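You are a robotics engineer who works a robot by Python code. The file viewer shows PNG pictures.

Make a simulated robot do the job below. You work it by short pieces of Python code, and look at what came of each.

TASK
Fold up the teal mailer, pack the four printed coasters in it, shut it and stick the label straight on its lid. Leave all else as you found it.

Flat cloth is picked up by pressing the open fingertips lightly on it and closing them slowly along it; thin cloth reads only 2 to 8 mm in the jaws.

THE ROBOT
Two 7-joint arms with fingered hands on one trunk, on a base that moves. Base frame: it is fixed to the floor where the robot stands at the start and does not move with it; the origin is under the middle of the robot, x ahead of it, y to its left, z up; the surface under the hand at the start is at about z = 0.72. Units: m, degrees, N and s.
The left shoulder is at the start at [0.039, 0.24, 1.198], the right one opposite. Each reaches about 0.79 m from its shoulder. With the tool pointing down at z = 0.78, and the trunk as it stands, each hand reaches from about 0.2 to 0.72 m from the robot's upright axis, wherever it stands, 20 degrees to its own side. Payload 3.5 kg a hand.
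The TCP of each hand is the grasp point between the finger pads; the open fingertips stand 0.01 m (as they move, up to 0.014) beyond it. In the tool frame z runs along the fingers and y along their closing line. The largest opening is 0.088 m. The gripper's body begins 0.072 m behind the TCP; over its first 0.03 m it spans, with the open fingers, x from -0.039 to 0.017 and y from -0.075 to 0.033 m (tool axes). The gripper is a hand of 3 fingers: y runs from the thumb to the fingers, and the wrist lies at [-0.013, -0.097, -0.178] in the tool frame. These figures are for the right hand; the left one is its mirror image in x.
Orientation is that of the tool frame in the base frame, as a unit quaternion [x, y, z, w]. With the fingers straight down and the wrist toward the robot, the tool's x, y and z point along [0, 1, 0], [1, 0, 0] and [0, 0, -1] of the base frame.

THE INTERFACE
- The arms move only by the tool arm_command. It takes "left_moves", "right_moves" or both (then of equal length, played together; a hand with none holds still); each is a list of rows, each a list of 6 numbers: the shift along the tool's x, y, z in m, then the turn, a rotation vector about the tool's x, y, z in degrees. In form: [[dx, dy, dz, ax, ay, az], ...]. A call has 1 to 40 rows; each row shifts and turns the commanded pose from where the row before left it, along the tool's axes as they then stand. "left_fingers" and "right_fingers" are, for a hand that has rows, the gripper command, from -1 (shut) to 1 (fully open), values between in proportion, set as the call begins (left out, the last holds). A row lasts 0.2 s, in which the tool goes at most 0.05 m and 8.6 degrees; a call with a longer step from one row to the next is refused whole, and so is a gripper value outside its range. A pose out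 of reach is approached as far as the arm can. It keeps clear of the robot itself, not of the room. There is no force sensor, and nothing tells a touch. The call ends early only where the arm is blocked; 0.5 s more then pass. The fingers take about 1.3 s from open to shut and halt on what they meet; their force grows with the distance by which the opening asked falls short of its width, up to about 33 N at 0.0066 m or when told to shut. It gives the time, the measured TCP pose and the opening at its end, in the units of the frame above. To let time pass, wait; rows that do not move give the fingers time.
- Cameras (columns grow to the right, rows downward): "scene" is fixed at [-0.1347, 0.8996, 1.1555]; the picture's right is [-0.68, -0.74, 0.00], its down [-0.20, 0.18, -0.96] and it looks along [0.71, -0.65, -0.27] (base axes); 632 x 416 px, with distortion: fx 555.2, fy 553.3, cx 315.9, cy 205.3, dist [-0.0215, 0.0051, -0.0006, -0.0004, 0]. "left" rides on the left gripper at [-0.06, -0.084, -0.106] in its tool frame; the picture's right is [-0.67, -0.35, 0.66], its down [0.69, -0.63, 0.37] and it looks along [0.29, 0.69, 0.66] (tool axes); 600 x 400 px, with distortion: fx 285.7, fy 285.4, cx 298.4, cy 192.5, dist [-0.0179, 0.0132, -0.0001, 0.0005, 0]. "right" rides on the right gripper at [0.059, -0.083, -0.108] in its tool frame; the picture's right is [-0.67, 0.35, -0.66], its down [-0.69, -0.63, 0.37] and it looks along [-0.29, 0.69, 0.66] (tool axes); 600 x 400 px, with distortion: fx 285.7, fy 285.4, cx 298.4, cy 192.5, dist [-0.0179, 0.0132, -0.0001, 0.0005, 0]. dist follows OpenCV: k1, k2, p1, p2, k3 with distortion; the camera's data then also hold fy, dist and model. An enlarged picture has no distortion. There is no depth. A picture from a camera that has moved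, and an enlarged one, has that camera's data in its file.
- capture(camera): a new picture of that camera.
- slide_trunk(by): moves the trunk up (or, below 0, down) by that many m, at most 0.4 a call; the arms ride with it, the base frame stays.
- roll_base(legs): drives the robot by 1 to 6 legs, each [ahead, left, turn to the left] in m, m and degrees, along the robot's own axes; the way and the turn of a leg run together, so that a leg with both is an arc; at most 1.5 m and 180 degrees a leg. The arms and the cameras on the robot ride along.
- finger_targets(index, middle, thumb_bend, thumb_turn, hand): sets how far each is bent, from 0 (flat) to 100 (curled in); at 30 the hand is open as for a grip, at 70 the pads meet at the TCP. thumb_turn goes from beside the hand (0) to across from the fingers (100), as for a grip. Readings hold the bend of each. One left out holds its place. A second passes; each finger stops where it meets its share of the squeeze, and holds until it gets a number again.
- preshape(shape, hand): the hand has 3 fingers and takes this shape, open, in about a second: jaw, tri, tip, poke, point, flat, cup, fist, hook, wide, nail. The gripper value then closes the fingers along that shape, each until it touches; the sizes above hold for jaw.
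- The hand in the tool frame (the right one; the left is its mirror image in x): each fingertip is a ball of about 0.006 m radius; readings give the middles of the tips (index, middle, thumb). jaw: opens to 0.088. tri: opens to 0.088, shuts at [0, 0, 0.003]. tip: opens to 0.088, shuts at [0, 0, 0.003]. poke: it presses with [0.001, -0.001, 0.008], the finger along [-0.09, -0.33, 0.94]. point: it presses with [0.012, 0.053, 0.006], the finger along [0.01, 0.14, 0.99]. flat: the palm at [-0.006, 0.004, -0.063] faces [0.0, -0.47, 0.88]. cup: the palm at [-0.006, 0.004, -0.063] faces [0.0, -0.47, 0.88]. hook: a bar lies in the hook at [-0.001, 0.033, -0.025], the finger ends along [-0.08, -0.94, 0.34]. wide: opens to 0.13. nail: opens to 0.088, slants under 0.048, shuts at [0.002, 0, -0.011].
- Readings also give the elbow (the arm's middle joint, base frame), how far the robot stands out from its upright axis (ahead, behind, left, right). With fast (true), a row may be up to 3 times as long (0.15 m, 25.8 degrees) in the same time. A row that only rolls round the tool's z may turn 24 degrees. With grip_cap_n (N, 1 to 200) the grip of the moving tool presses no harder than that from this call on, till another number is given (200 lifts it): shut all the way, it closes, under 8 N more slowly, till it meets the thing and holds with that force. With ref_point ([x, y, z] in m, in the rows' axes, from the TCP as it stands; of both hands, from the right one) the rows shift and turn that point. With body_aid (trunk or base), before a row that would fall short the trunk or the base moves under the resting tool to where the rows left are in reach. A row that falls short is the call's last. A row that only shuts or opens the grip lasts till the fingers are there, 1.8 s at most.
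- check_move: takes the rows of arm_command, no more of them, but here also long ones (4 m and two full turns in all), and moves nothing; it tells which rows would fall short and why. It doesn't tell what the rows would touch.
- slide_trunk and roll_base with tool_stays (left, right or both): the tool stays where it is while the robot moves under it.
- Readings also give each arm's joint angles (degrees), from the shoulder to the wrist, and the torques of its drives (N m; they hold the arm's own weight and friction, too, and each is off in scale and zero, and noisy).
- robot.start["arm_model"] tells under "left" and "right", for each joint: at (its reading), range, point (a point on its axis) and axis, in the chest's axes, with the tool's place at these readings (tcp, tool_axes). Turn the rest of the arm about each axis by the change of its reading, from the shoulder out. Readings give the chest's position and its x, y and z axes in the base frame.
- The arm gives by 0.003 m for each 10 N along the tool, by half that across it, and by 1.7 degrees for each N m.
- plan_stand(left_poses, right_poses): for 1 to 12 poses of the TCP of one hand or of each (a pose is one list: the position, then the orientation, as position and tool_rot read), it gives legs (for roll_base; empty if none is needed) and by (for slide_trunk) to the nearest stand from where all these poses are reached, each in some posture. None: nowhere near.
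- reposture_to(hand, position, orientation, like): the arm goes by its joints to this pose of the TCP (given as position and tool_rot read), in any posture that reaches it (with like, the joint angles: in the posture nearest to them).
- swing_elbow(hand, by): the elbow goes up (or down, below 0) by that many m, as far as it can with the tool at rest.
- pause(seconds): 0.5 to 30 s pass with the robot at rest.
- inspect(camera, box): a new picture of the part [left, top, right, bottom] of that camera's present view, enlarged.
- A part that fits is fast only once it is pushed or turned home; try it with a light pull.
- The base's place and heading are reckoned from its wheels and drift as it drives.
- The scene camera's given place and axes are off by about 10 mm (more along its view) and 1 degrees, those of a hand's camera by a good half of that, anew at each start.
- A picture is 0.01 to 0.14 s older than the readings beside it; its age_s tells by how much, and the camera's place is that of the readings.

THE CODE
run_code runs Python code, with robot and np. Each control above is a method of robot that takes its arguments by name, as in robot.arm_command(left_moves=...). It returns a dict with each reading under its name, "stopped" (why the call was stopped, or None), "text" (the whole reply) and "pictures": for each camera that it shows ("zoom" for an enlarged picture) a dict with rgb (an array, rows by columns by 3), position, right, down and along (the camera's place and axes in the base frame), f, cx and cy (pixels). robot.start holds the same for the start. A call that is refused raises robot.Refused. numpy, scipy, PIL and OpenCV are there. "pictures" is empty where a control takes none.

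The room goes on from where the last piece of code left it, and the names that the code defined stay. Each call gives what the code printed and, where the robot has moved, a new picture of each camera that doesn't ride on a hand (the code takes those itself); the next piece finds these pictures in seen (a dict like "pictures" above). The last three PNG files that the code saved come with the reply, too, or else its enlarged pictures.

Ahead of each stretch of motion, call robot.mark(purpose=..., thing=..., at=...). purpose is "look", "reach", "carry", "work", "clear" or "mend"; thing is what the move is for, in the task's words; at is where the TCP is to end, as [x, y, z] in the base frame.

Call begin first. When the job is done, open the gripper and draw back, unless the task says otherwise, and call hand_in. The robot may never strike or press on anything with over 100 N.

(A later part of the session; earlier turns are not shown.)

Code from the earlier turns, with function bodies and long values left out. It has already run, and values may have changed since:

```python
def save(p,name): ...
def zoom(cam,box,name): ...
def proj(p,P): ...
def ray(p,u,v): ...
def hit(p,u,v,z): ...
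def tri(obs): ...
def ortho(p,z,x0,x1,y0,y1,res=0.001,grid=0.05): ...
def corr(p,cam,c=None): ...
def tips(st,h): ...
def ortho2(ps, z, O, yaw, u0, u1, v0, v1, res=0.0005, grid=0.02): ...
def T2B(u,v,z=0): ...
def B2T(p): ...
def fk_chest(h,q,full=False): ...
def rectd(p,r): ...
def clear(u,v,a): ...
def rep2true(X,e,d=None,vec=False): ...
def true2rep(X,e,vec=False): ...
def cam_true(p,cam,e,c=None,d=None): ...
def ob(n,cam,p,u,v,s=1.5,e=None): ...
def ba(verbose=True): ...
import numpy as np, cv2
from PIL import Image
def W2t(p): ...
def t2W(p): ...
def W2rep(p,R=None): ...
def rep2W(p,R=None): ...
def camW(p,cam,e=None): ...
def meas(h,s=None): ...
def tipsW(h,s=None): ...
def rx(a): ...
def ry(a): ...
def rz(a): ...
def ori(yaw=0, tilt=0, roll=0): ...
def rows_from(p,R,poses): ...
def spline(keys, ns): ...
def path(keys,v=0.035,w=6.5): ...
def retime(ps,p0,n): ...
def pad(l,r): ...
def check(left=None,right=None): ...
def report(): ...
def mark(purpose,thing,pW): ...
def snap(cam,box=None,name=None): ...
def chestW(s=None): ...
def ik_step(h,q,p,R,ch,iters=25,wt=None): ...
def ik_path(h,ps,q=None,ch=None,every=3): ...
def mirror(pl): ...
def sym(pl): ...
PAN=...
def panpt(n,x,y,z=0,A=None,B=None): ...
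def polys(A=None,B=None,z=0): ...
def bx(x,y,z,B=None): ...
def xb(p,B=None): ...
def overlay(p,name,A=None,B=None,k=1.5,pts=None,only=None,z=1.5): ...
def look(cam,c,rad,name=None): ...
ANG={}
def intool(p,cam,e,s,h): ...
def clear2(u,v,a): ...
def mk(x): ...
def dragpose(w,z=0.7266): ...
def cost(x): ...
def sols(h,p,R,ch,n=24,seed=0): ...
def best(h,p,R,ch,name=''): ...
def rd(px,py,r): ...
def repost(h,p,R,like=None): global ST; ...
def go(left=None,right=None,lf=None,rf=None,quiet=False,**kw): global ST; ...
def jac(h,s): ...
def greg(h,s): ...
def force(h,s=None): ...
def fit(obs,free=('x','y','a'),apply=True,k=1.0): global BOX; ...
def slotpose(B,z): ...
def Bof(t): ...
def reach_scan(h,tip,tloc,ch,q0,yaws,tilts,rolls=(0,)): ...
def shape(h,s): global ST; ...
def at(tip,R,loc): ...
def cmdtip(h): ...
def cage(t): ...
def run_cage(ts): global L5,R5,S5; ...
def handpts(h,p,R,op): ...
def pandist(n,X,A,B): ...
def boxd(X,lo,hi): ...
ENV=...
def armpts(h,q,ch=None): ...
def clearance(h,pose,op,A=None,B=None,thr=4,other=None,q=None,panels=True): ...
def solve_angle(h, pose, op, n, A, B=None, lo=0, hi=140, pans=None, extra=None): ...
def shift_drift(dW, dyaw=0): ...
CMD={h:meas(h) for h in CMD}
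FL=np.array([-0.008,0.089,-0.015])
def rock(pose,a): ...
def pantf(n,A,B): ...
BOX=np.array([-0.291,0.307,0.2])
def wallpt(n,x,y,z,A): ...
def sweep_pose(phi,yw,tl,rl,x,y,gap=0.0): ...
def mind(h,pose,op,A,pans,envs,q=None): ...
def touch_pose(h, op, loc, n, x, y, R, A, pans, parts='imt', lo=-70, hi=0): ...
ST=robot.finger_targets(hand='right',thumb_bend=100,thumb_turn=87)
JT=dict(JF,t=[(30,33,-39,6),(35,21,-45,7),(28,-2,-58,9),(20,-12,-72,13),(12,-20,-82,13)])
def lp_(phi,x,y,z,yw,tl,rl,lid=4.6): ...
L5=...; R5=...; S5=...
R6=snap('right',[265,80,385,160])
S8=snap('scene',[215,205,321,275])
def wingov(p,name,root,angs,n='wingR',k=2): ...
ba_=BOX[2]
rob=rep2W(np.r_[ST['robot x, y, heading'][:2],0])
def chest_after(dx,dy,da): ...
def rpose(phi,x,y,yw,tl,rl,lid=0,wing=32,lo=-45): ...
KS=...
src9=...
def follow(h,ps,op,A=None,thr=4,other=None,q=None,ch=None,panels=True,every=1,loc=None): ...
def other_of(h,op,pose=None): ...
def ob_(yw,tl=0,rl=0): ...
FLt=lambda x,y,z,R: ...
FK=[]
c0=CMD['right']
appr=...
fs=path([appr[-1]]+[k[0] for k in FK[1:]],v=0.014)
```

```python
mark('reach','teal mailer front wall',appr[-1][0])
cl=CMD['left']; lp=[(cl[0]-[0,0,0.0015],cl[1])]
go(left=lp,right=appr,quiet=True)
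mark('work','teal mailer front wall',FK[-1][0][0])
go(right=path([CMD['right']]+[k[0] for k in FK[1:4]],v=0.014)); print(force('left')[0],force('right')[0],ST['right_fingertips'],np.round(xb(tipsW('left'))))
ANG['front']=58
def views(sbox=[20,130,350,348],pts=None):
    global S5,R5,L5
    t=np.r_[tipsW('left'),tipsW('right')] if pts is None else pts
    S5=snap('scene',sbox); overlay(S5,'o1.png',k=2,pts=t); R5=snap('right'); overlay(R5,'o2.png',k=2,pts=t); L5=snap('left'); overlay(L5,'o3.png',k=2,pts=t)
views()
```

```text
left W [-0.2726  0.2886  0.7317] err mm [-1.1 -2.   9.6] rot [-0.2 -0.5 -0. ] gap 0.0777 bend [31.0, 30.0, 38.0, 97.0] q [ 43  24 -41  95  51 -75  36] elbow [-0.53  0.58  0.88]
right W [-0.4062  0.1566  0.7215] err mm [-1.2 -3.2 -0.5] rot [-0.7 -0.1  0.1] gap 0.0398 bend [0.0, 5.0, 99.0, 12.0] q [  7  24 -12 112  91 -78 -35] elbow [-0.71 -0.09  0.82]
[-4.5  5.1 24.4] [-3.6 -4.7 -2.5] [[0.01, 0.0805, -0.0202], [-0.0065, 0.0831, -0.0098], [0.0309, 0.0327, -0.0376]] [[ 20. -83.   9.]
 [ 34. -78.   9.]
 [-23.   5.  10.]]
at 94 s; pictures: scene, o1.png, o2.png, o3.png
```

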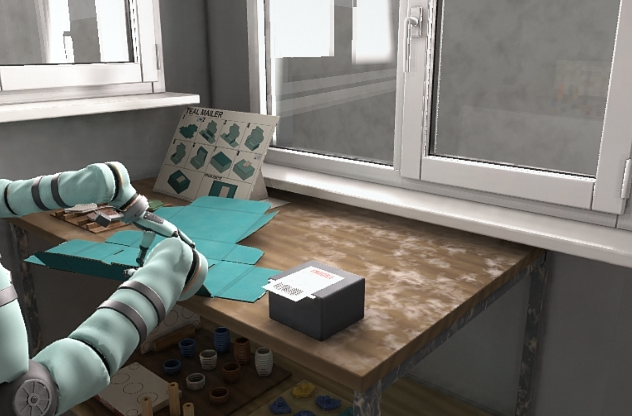

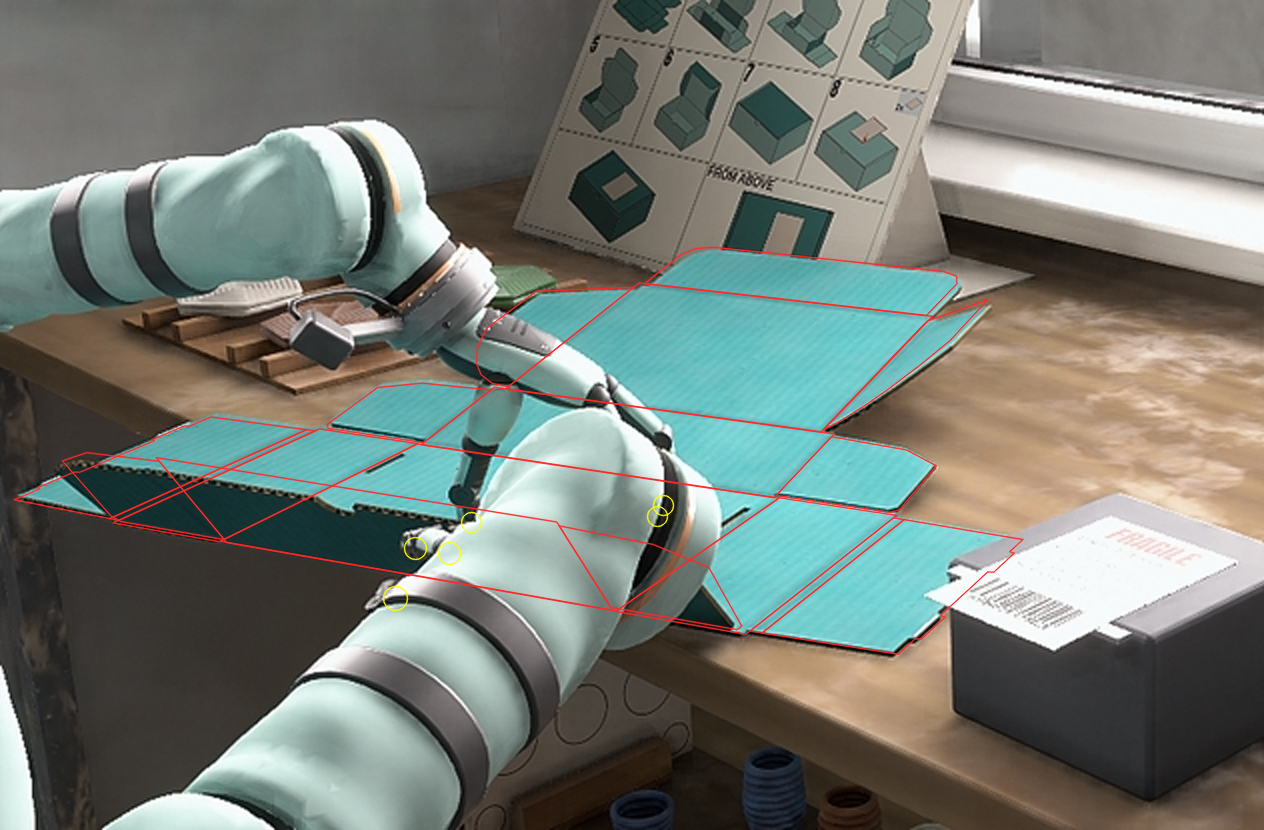

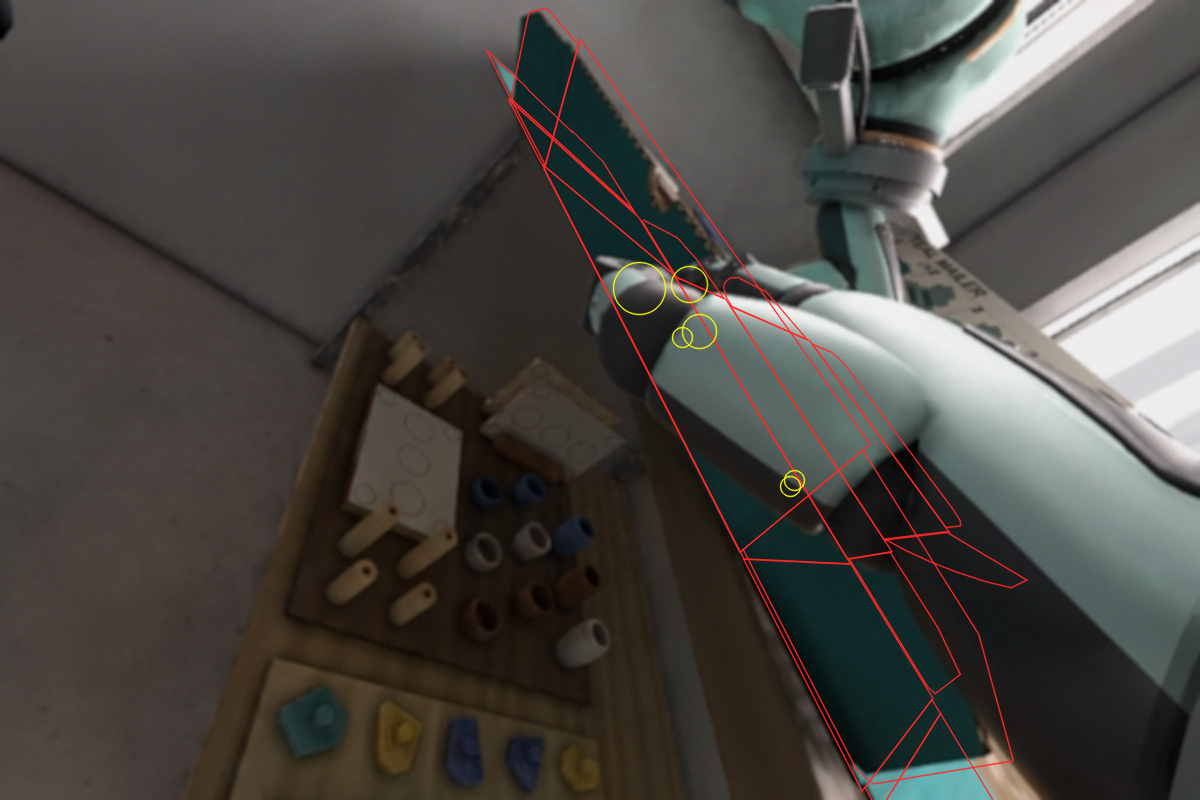

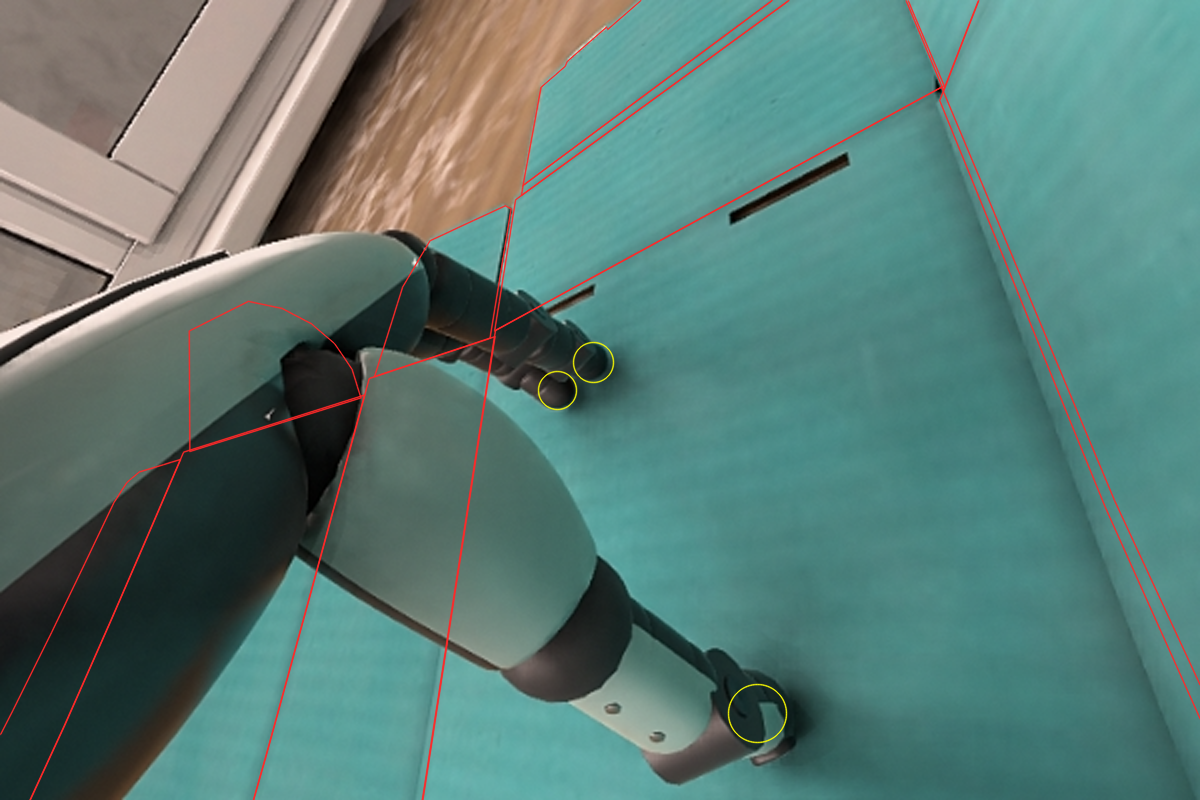

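```python
FK2=[]
for phi,yw,tl in [(80,54,20),(100,56,18),(114,57,17),(124,58,16)]:
    A=dict(ANG,front=phi); pose,m=touch_pose('right',JT,FL,'front',-140,-56,ob_(yw,tl,0),A,['front'],parts='im',lo=-35,hi=-5); FK2.append((pose,A))
    print(phi,m,clearance('right',pose,JT,A=A,thr=8,other=other_of('left',1)),'|',clearance('left',meas('left'),1,A=A,thr=8))
go(right=path([CMD['right']]+[k[0] for k in FK2],v=0.012)); print(force('left')[0],force('right')[0],ST['right_fingertips'],np.round(xb(tipsW('right'))))
ANG['front']=117; views()
```

```text
80 -7.0 m0-front:-0 | t0-base:-0 t-table:3 i0-base:2 i-table:5 m0-base:1 m-table:4
100 -7.0 m0-front:-1 | t0-base:-0 t-table:3 i0-base:2 i-table:5 m0-base:1 m-table:4
114 -7.0 m0-front:-0 | t0-base:-0 t-table:3 i0-base:2 i-table:5 m0-base:1 m-table:4
124 -7.0 m0-front:-0 | t0-base:-0 t14-front:7 t-table:3 i0-base:2 i-table:5 m0-base:1 m-table:4
left W [-0.2726  0.2886  0.7317] err mm [-1.1 -2.   9.6] rot [-0.4 -0.6  0.1] gap 0.0776 bend [31.0, 30.0, 38.0, 97.0] q [ 43  24 -41  95  51 -75  36] elbow [-0.53  0.59  0.87]
right W [-0.341   0.1722  0.7395] err mm [-1.9 -2.9  2.3] rot [-0.1 -0.1  0.4] gap 0.0389 bend [0.0, 1.0, 100.0, 13.0] q [ 25  25 -16 100  95 -85 -30] elbow [-0.61 -0.08  0.83]
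[-3.9  4.4 24. ] [-4.4 -3.7  2.4] [[0.01, 0.0805, -0.0202], [-0.0052, 0.0878, -0.016], [0.0294, 0.0318, -0.0358]] [[ -75.  -56.   60.]
 [ -58.  -57.   58.]
 [-118.  -90.   62.]]
at 100 s; pictures: scene, o1.png, o2.png, o3.png
```

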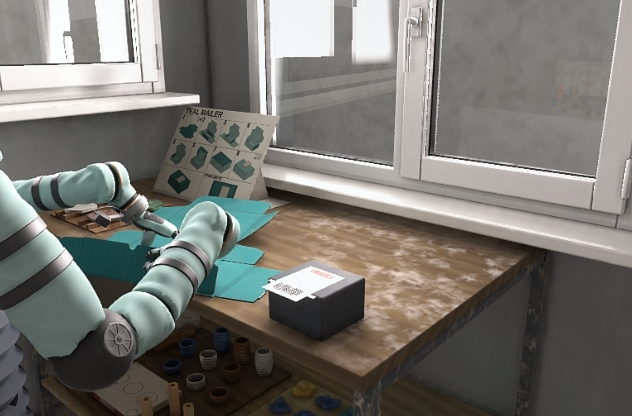

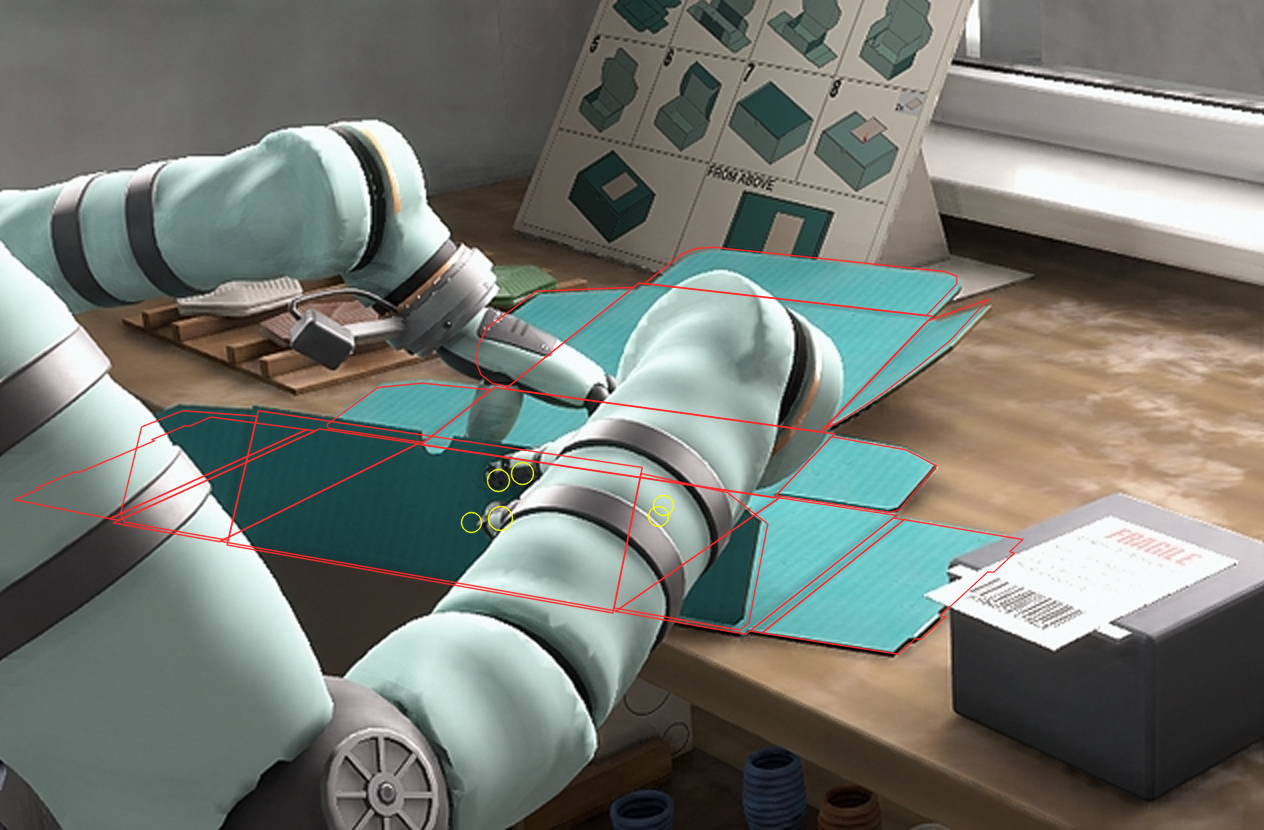

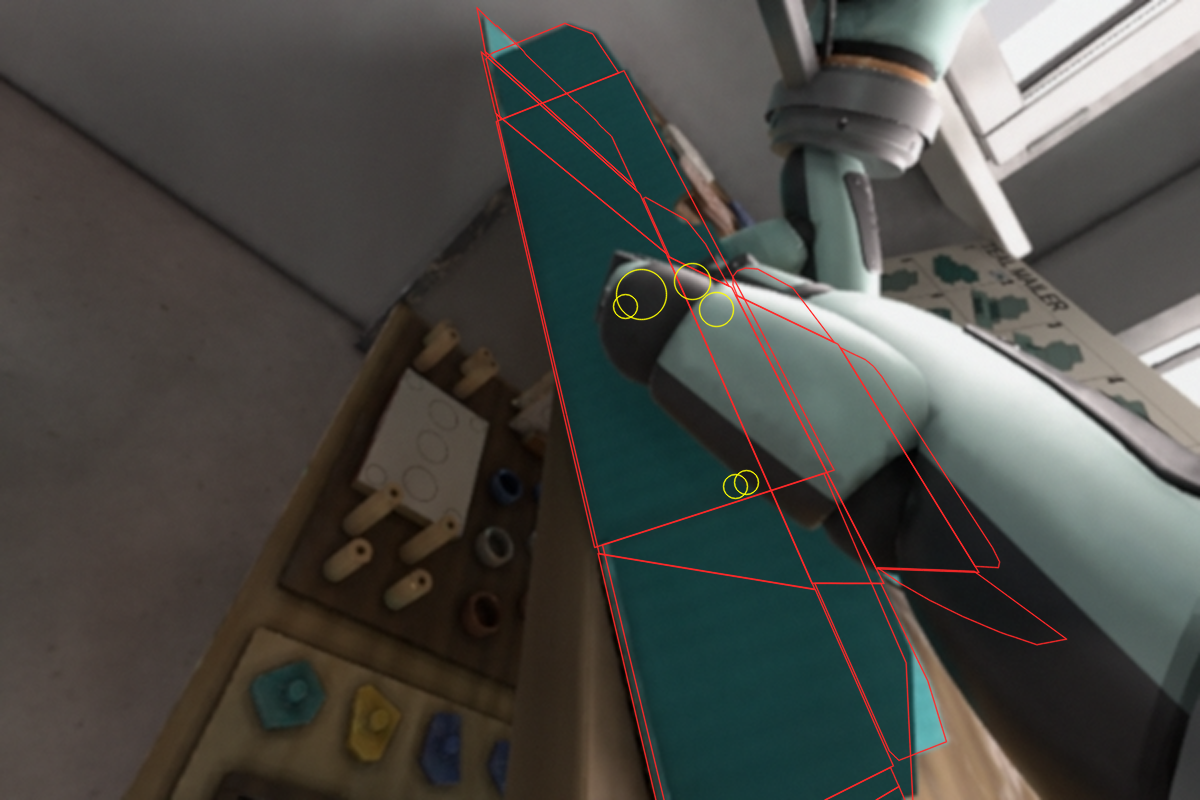

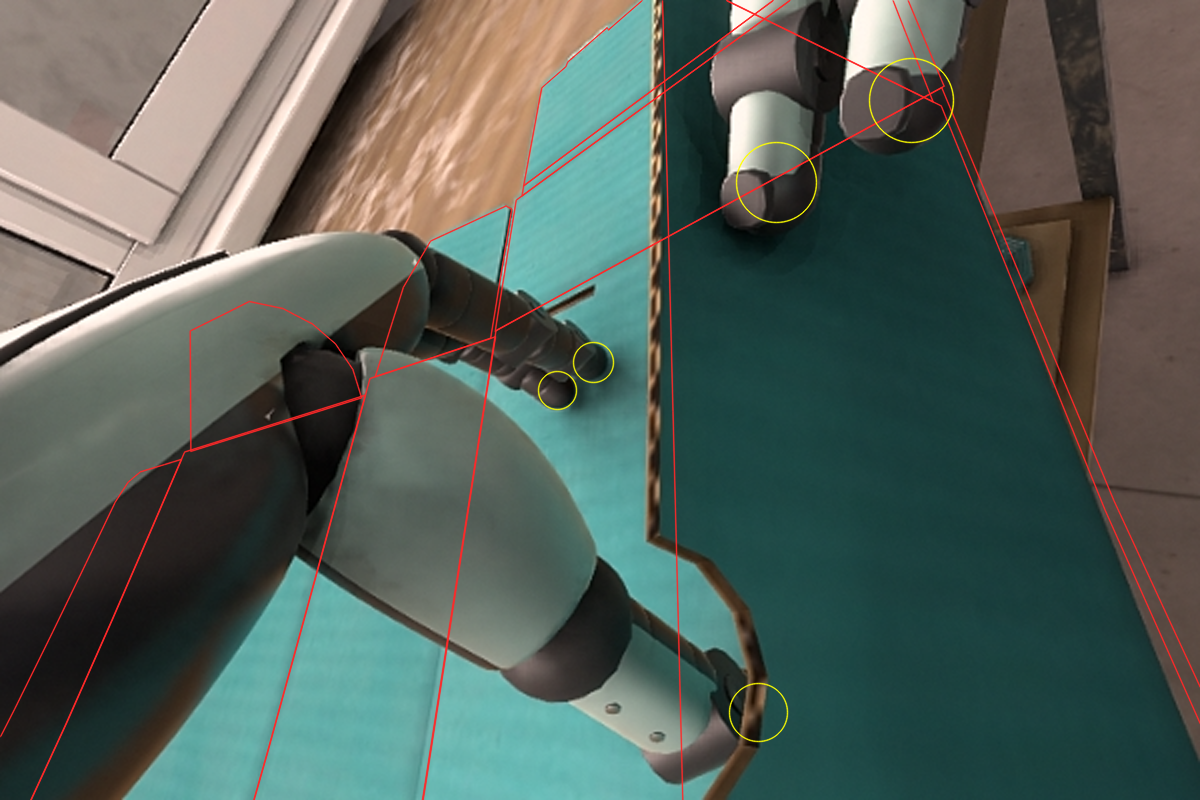

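```python
fit([(L5,'front',(-152,-10,1.5),(648,540)),(L5,'front',(-152,-70,1.5),(653,60)) if False else (S5,'front',(-152,120,1.5),(254,405))],free=('front',),k=2)
e0=FLt(-103,-178,45,ob_(48,14,0))
rp=path([CMD['right'],FLt(-78,-64,61,ob_(56,16,0)),FLt(-100,-100,58,ob_(52,15,0)),e0],v=[0.011,0.02,0.026])
follow('right',rp,JT,A=dict(ANG,front=85),other=other_of('left',1),loc=FL)
mark('reach','teal mailer front right ear',e0[0])
go(right=rp); ANG['front']=90; views()
```

```text
{'front': 116.2} res mm [[3.3, -0.4], [1.5, 2.8]]
0 [-61 -56  58] [ 23  25 -16 102  94 -84 -28]  i3-front:-6 m13-front:-3
1 [-70 -59  60] [ 21  26 -16 105  93 -84 -27]  i0-front:-2 m9-front:-7
2 [-78 -64  61] [ 20  27 -15 107  93 -84 -27]  m5-front:-6
3 [-86 -72  61] [ 18  28 -14 108  93 -84 -27]  m0-front:-6
4 [-94 -84  59] [ 16  29 -13 110  93 -83 -26]  m0-front:2
5 [-100 -100   58] [ 14  30 -11 111  94 -83 -27]  
6 [-103 -121   55] [ 13  32  -9 110  96 -83 -28]  
7 [-104 -147   51] [ 13  33  -7 108  98 -83 -30]  
8 [-103 -178   45] [ 13  35  -4 104 101 -83 -34]  
left W [-0.2725  0.2887  0.7316] err mm [-1.  -1.9  9.5] rot [-0.3 -0.7  0.1] gap 0.0768 bend [31.0, 30.0, 38.0, 97.0] q [ 43  24 -41  95  51 -74  36] elbow [-0.53  0.58  0.87]
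right W [-0.3583  0.0466  0.7298] err mm [-0.8 -0.2  0.3] rot [-0.   0.2  0.2] gap 0.0398 bend [0.0, 0.0, 98.0, 8.0] q [ 13  35  -4 104 102 -84 -34] elbow [-0.68 -0.14  0.85]
at 104 s; pictures: scene, o1.png, o2.png, o3.png
```

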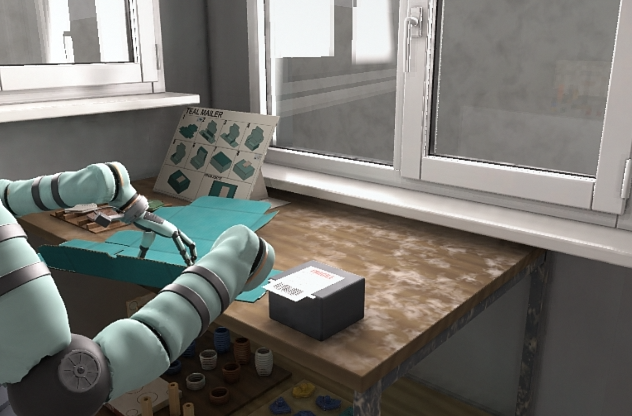

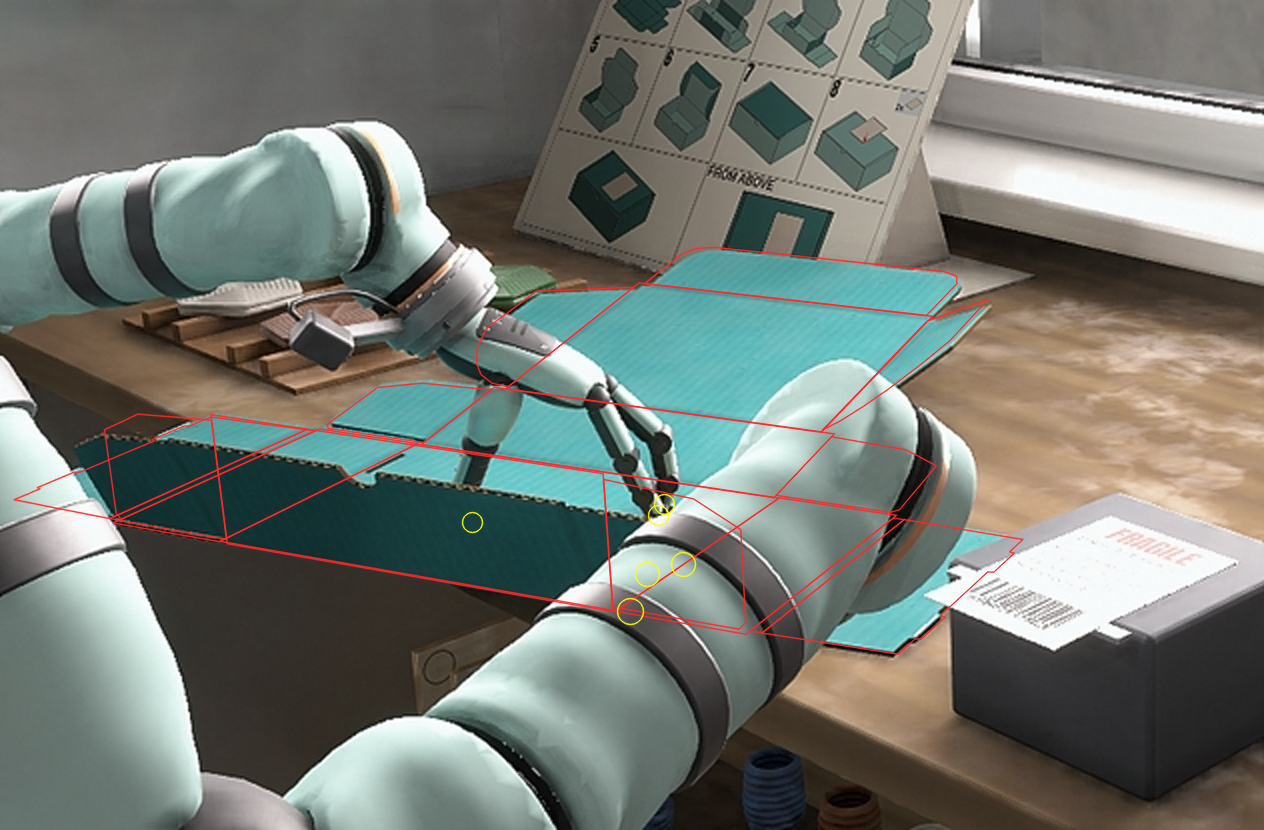

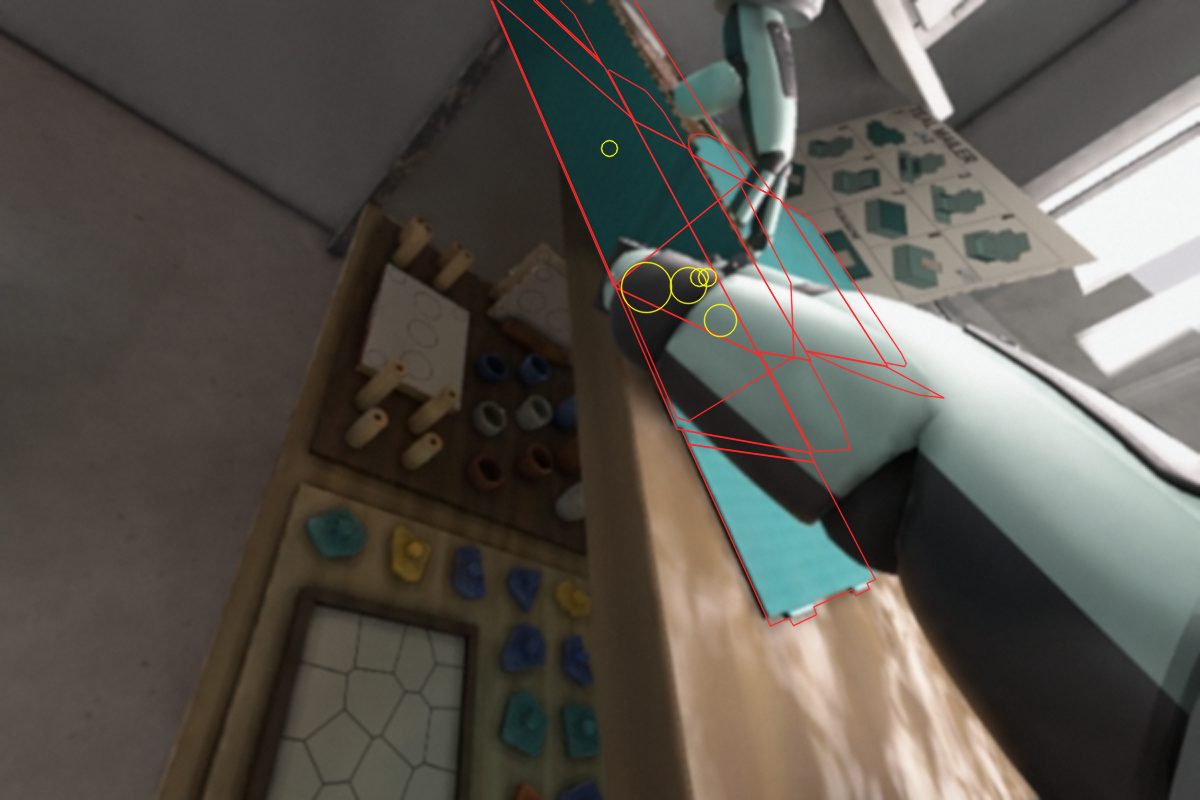

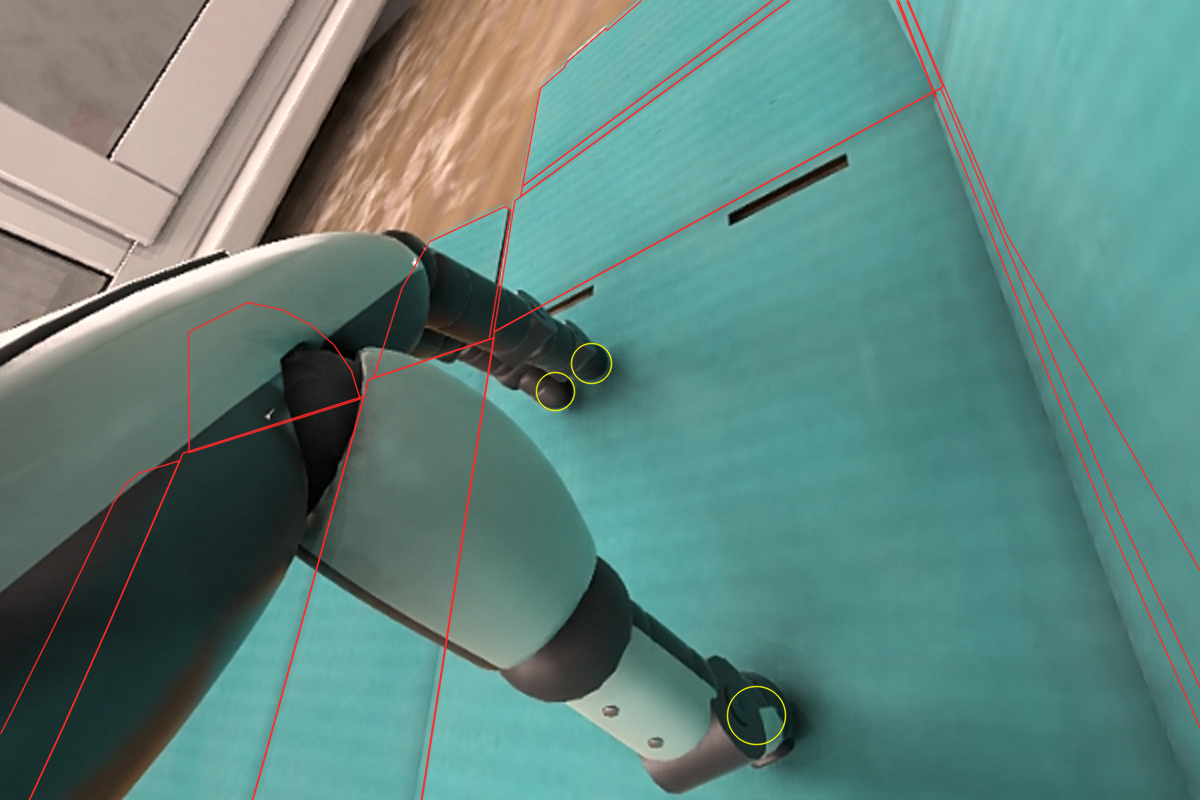

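```python
import inspect as _i
print(BOX, ANG)
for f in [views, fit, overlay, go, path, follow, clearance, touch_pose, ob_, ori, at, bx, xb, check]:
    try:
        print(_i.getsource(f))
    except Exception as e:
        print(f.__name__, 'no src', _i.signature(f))
report()
```

```text
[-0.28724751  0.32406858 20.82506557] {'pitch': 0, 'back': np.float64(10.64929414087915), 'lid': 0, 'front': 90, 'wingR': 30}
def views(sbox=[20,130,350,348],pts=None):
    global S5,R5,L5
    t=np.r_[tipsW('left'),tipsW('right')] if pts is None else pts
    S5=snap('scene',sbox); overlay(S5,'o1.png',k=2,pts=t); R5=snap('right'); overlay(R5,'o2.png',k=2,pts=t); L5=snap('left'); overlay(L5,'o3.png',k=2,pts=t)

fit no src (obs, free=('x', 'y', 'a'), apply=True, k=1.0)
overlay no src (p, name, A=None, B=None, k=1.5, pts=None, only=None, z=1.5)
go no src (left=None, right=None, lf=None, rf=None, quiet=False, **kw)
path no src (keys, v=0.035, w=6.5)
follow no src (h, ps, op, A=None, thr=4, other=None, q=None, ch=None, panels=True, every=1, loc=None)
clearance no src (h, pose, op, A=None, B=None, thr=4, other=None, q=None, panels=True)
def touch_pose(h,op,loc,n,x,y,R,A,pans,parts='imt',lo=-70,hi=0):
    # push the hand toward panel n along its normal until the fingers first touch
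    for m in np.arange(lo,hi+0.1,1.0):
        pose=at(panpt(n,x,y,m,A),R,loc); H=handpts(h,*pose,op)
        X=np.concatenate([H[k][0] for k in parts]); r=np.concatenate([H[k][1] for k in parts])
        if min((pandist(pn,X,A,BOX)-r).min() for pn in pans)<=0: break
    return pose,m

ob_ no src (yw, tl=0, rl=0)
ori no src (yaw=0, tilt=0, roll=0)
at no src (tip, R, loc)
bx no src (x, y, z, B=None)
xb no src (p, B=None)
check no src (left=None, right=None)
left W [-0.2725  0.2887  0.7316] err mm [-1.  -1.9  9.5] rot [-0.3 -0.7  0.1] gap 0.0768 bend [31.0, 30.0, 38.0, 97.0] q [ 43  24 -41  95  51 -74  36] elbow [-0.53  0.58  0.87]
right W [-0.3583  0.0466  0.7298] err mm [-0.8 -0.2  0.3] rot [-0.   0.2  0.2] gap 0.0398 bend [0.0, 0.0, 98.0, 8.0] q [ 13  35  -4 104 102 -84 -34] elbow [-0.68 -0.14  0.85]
at 104 s; pictures: none, as the robot has not moved
```

```python
ANG['front']=74
views()
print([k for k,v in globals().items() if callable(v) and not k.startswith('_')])
print(PAN)
print(ENV)
```

```text
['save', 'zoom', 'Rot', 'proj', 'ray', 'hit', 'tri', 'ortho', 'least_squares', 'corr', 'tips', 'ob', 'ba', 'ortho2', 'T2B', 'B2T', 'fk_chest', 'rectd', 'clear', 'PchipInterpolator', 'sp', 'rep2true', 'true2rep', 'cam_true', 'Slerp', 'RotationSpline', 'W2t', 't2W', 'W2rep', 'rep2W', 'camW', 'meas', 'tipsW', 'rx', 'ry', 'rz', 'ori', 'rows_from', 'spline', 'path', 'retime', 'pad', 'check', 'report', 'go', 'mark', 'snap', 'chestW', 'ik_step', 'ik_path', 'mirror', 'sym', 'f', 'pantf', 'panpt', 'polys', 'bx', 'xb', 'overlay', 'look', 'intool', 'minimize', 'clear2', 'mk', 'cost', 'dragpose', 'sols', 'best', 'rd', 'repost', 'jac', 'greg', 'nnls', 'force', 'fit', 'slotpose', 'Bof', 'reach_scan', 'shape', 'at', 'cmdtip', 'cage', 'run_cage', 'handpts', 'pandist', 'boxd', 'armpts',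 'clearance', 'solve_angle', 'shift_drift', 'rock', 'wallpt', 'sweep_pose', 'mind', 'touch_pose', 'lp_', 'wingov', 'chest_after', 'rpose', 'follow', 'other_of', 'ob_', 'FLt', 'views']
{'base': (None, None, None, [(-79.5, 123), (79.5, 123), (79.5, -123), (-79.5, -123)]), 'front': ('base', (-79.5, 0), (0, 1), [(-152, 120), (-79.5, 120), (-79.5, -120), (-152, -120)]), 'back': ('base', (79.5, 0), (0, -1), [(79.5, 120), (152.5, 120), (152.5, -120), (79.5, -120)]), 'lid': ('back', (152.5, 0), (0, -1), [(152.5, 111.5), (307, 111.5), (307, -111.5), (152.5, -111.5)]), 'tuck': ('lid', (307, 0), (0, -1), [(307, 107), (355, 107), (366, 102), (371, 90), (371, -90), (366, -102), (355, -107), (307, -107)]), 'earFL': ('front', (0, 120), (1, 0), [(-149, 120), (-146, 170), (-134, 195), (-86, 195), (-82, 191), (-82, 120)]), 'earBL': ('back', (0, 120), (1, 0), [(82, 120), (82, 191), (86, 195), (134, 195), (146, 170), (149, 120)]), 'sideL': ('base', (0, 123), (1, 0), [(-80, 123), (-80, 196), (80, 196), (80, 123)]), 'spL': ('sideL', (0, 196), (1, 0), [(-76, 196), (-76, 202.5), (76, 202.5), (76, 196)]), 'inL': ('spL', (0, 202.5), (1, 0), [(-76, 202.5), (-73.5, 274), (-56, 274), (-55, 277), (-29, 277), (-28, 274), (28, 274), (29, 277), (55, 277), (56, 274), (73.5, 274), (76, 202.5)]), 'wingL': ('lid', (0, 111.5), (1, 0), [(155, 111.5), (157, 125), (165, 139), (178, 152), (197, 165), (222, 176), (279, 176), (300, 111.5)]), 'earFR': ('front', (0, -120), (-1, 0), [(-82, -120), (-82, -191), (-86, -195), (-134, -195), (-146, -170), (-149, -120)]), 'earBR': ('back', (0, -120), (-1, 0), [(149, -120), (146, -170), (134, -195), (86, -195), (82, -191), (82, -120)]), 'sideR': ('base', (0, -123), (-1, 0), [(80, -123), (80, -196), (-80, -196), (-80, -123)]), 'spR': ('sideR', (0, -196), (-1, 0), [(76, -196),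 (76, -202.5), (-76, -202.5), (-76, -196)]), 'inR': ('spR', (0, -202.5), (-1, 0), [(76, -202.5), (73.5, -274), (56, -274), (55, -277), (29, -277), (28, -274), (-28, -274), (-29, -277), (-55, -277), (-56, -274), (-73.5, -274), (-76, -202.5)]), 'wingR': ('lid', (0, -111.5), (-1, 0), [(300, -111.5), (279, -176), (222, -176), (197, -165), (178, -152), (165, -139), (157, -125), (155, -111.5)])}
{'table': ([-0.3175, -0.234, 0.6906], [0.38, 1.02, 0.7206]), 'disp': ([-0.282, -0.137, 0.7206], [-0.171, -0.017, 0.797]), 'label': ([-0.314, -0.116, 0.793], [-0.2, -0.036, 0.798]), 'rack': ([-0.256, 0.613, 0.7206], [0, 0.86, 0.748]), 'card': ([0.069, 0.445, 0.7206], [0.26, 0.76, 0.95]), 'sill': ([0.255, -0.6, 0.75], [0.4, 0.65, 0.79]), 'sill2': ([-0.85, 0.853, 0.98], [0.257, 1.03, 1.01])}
at 107 s; pictures: o1.png, o2.png, o3.png
```

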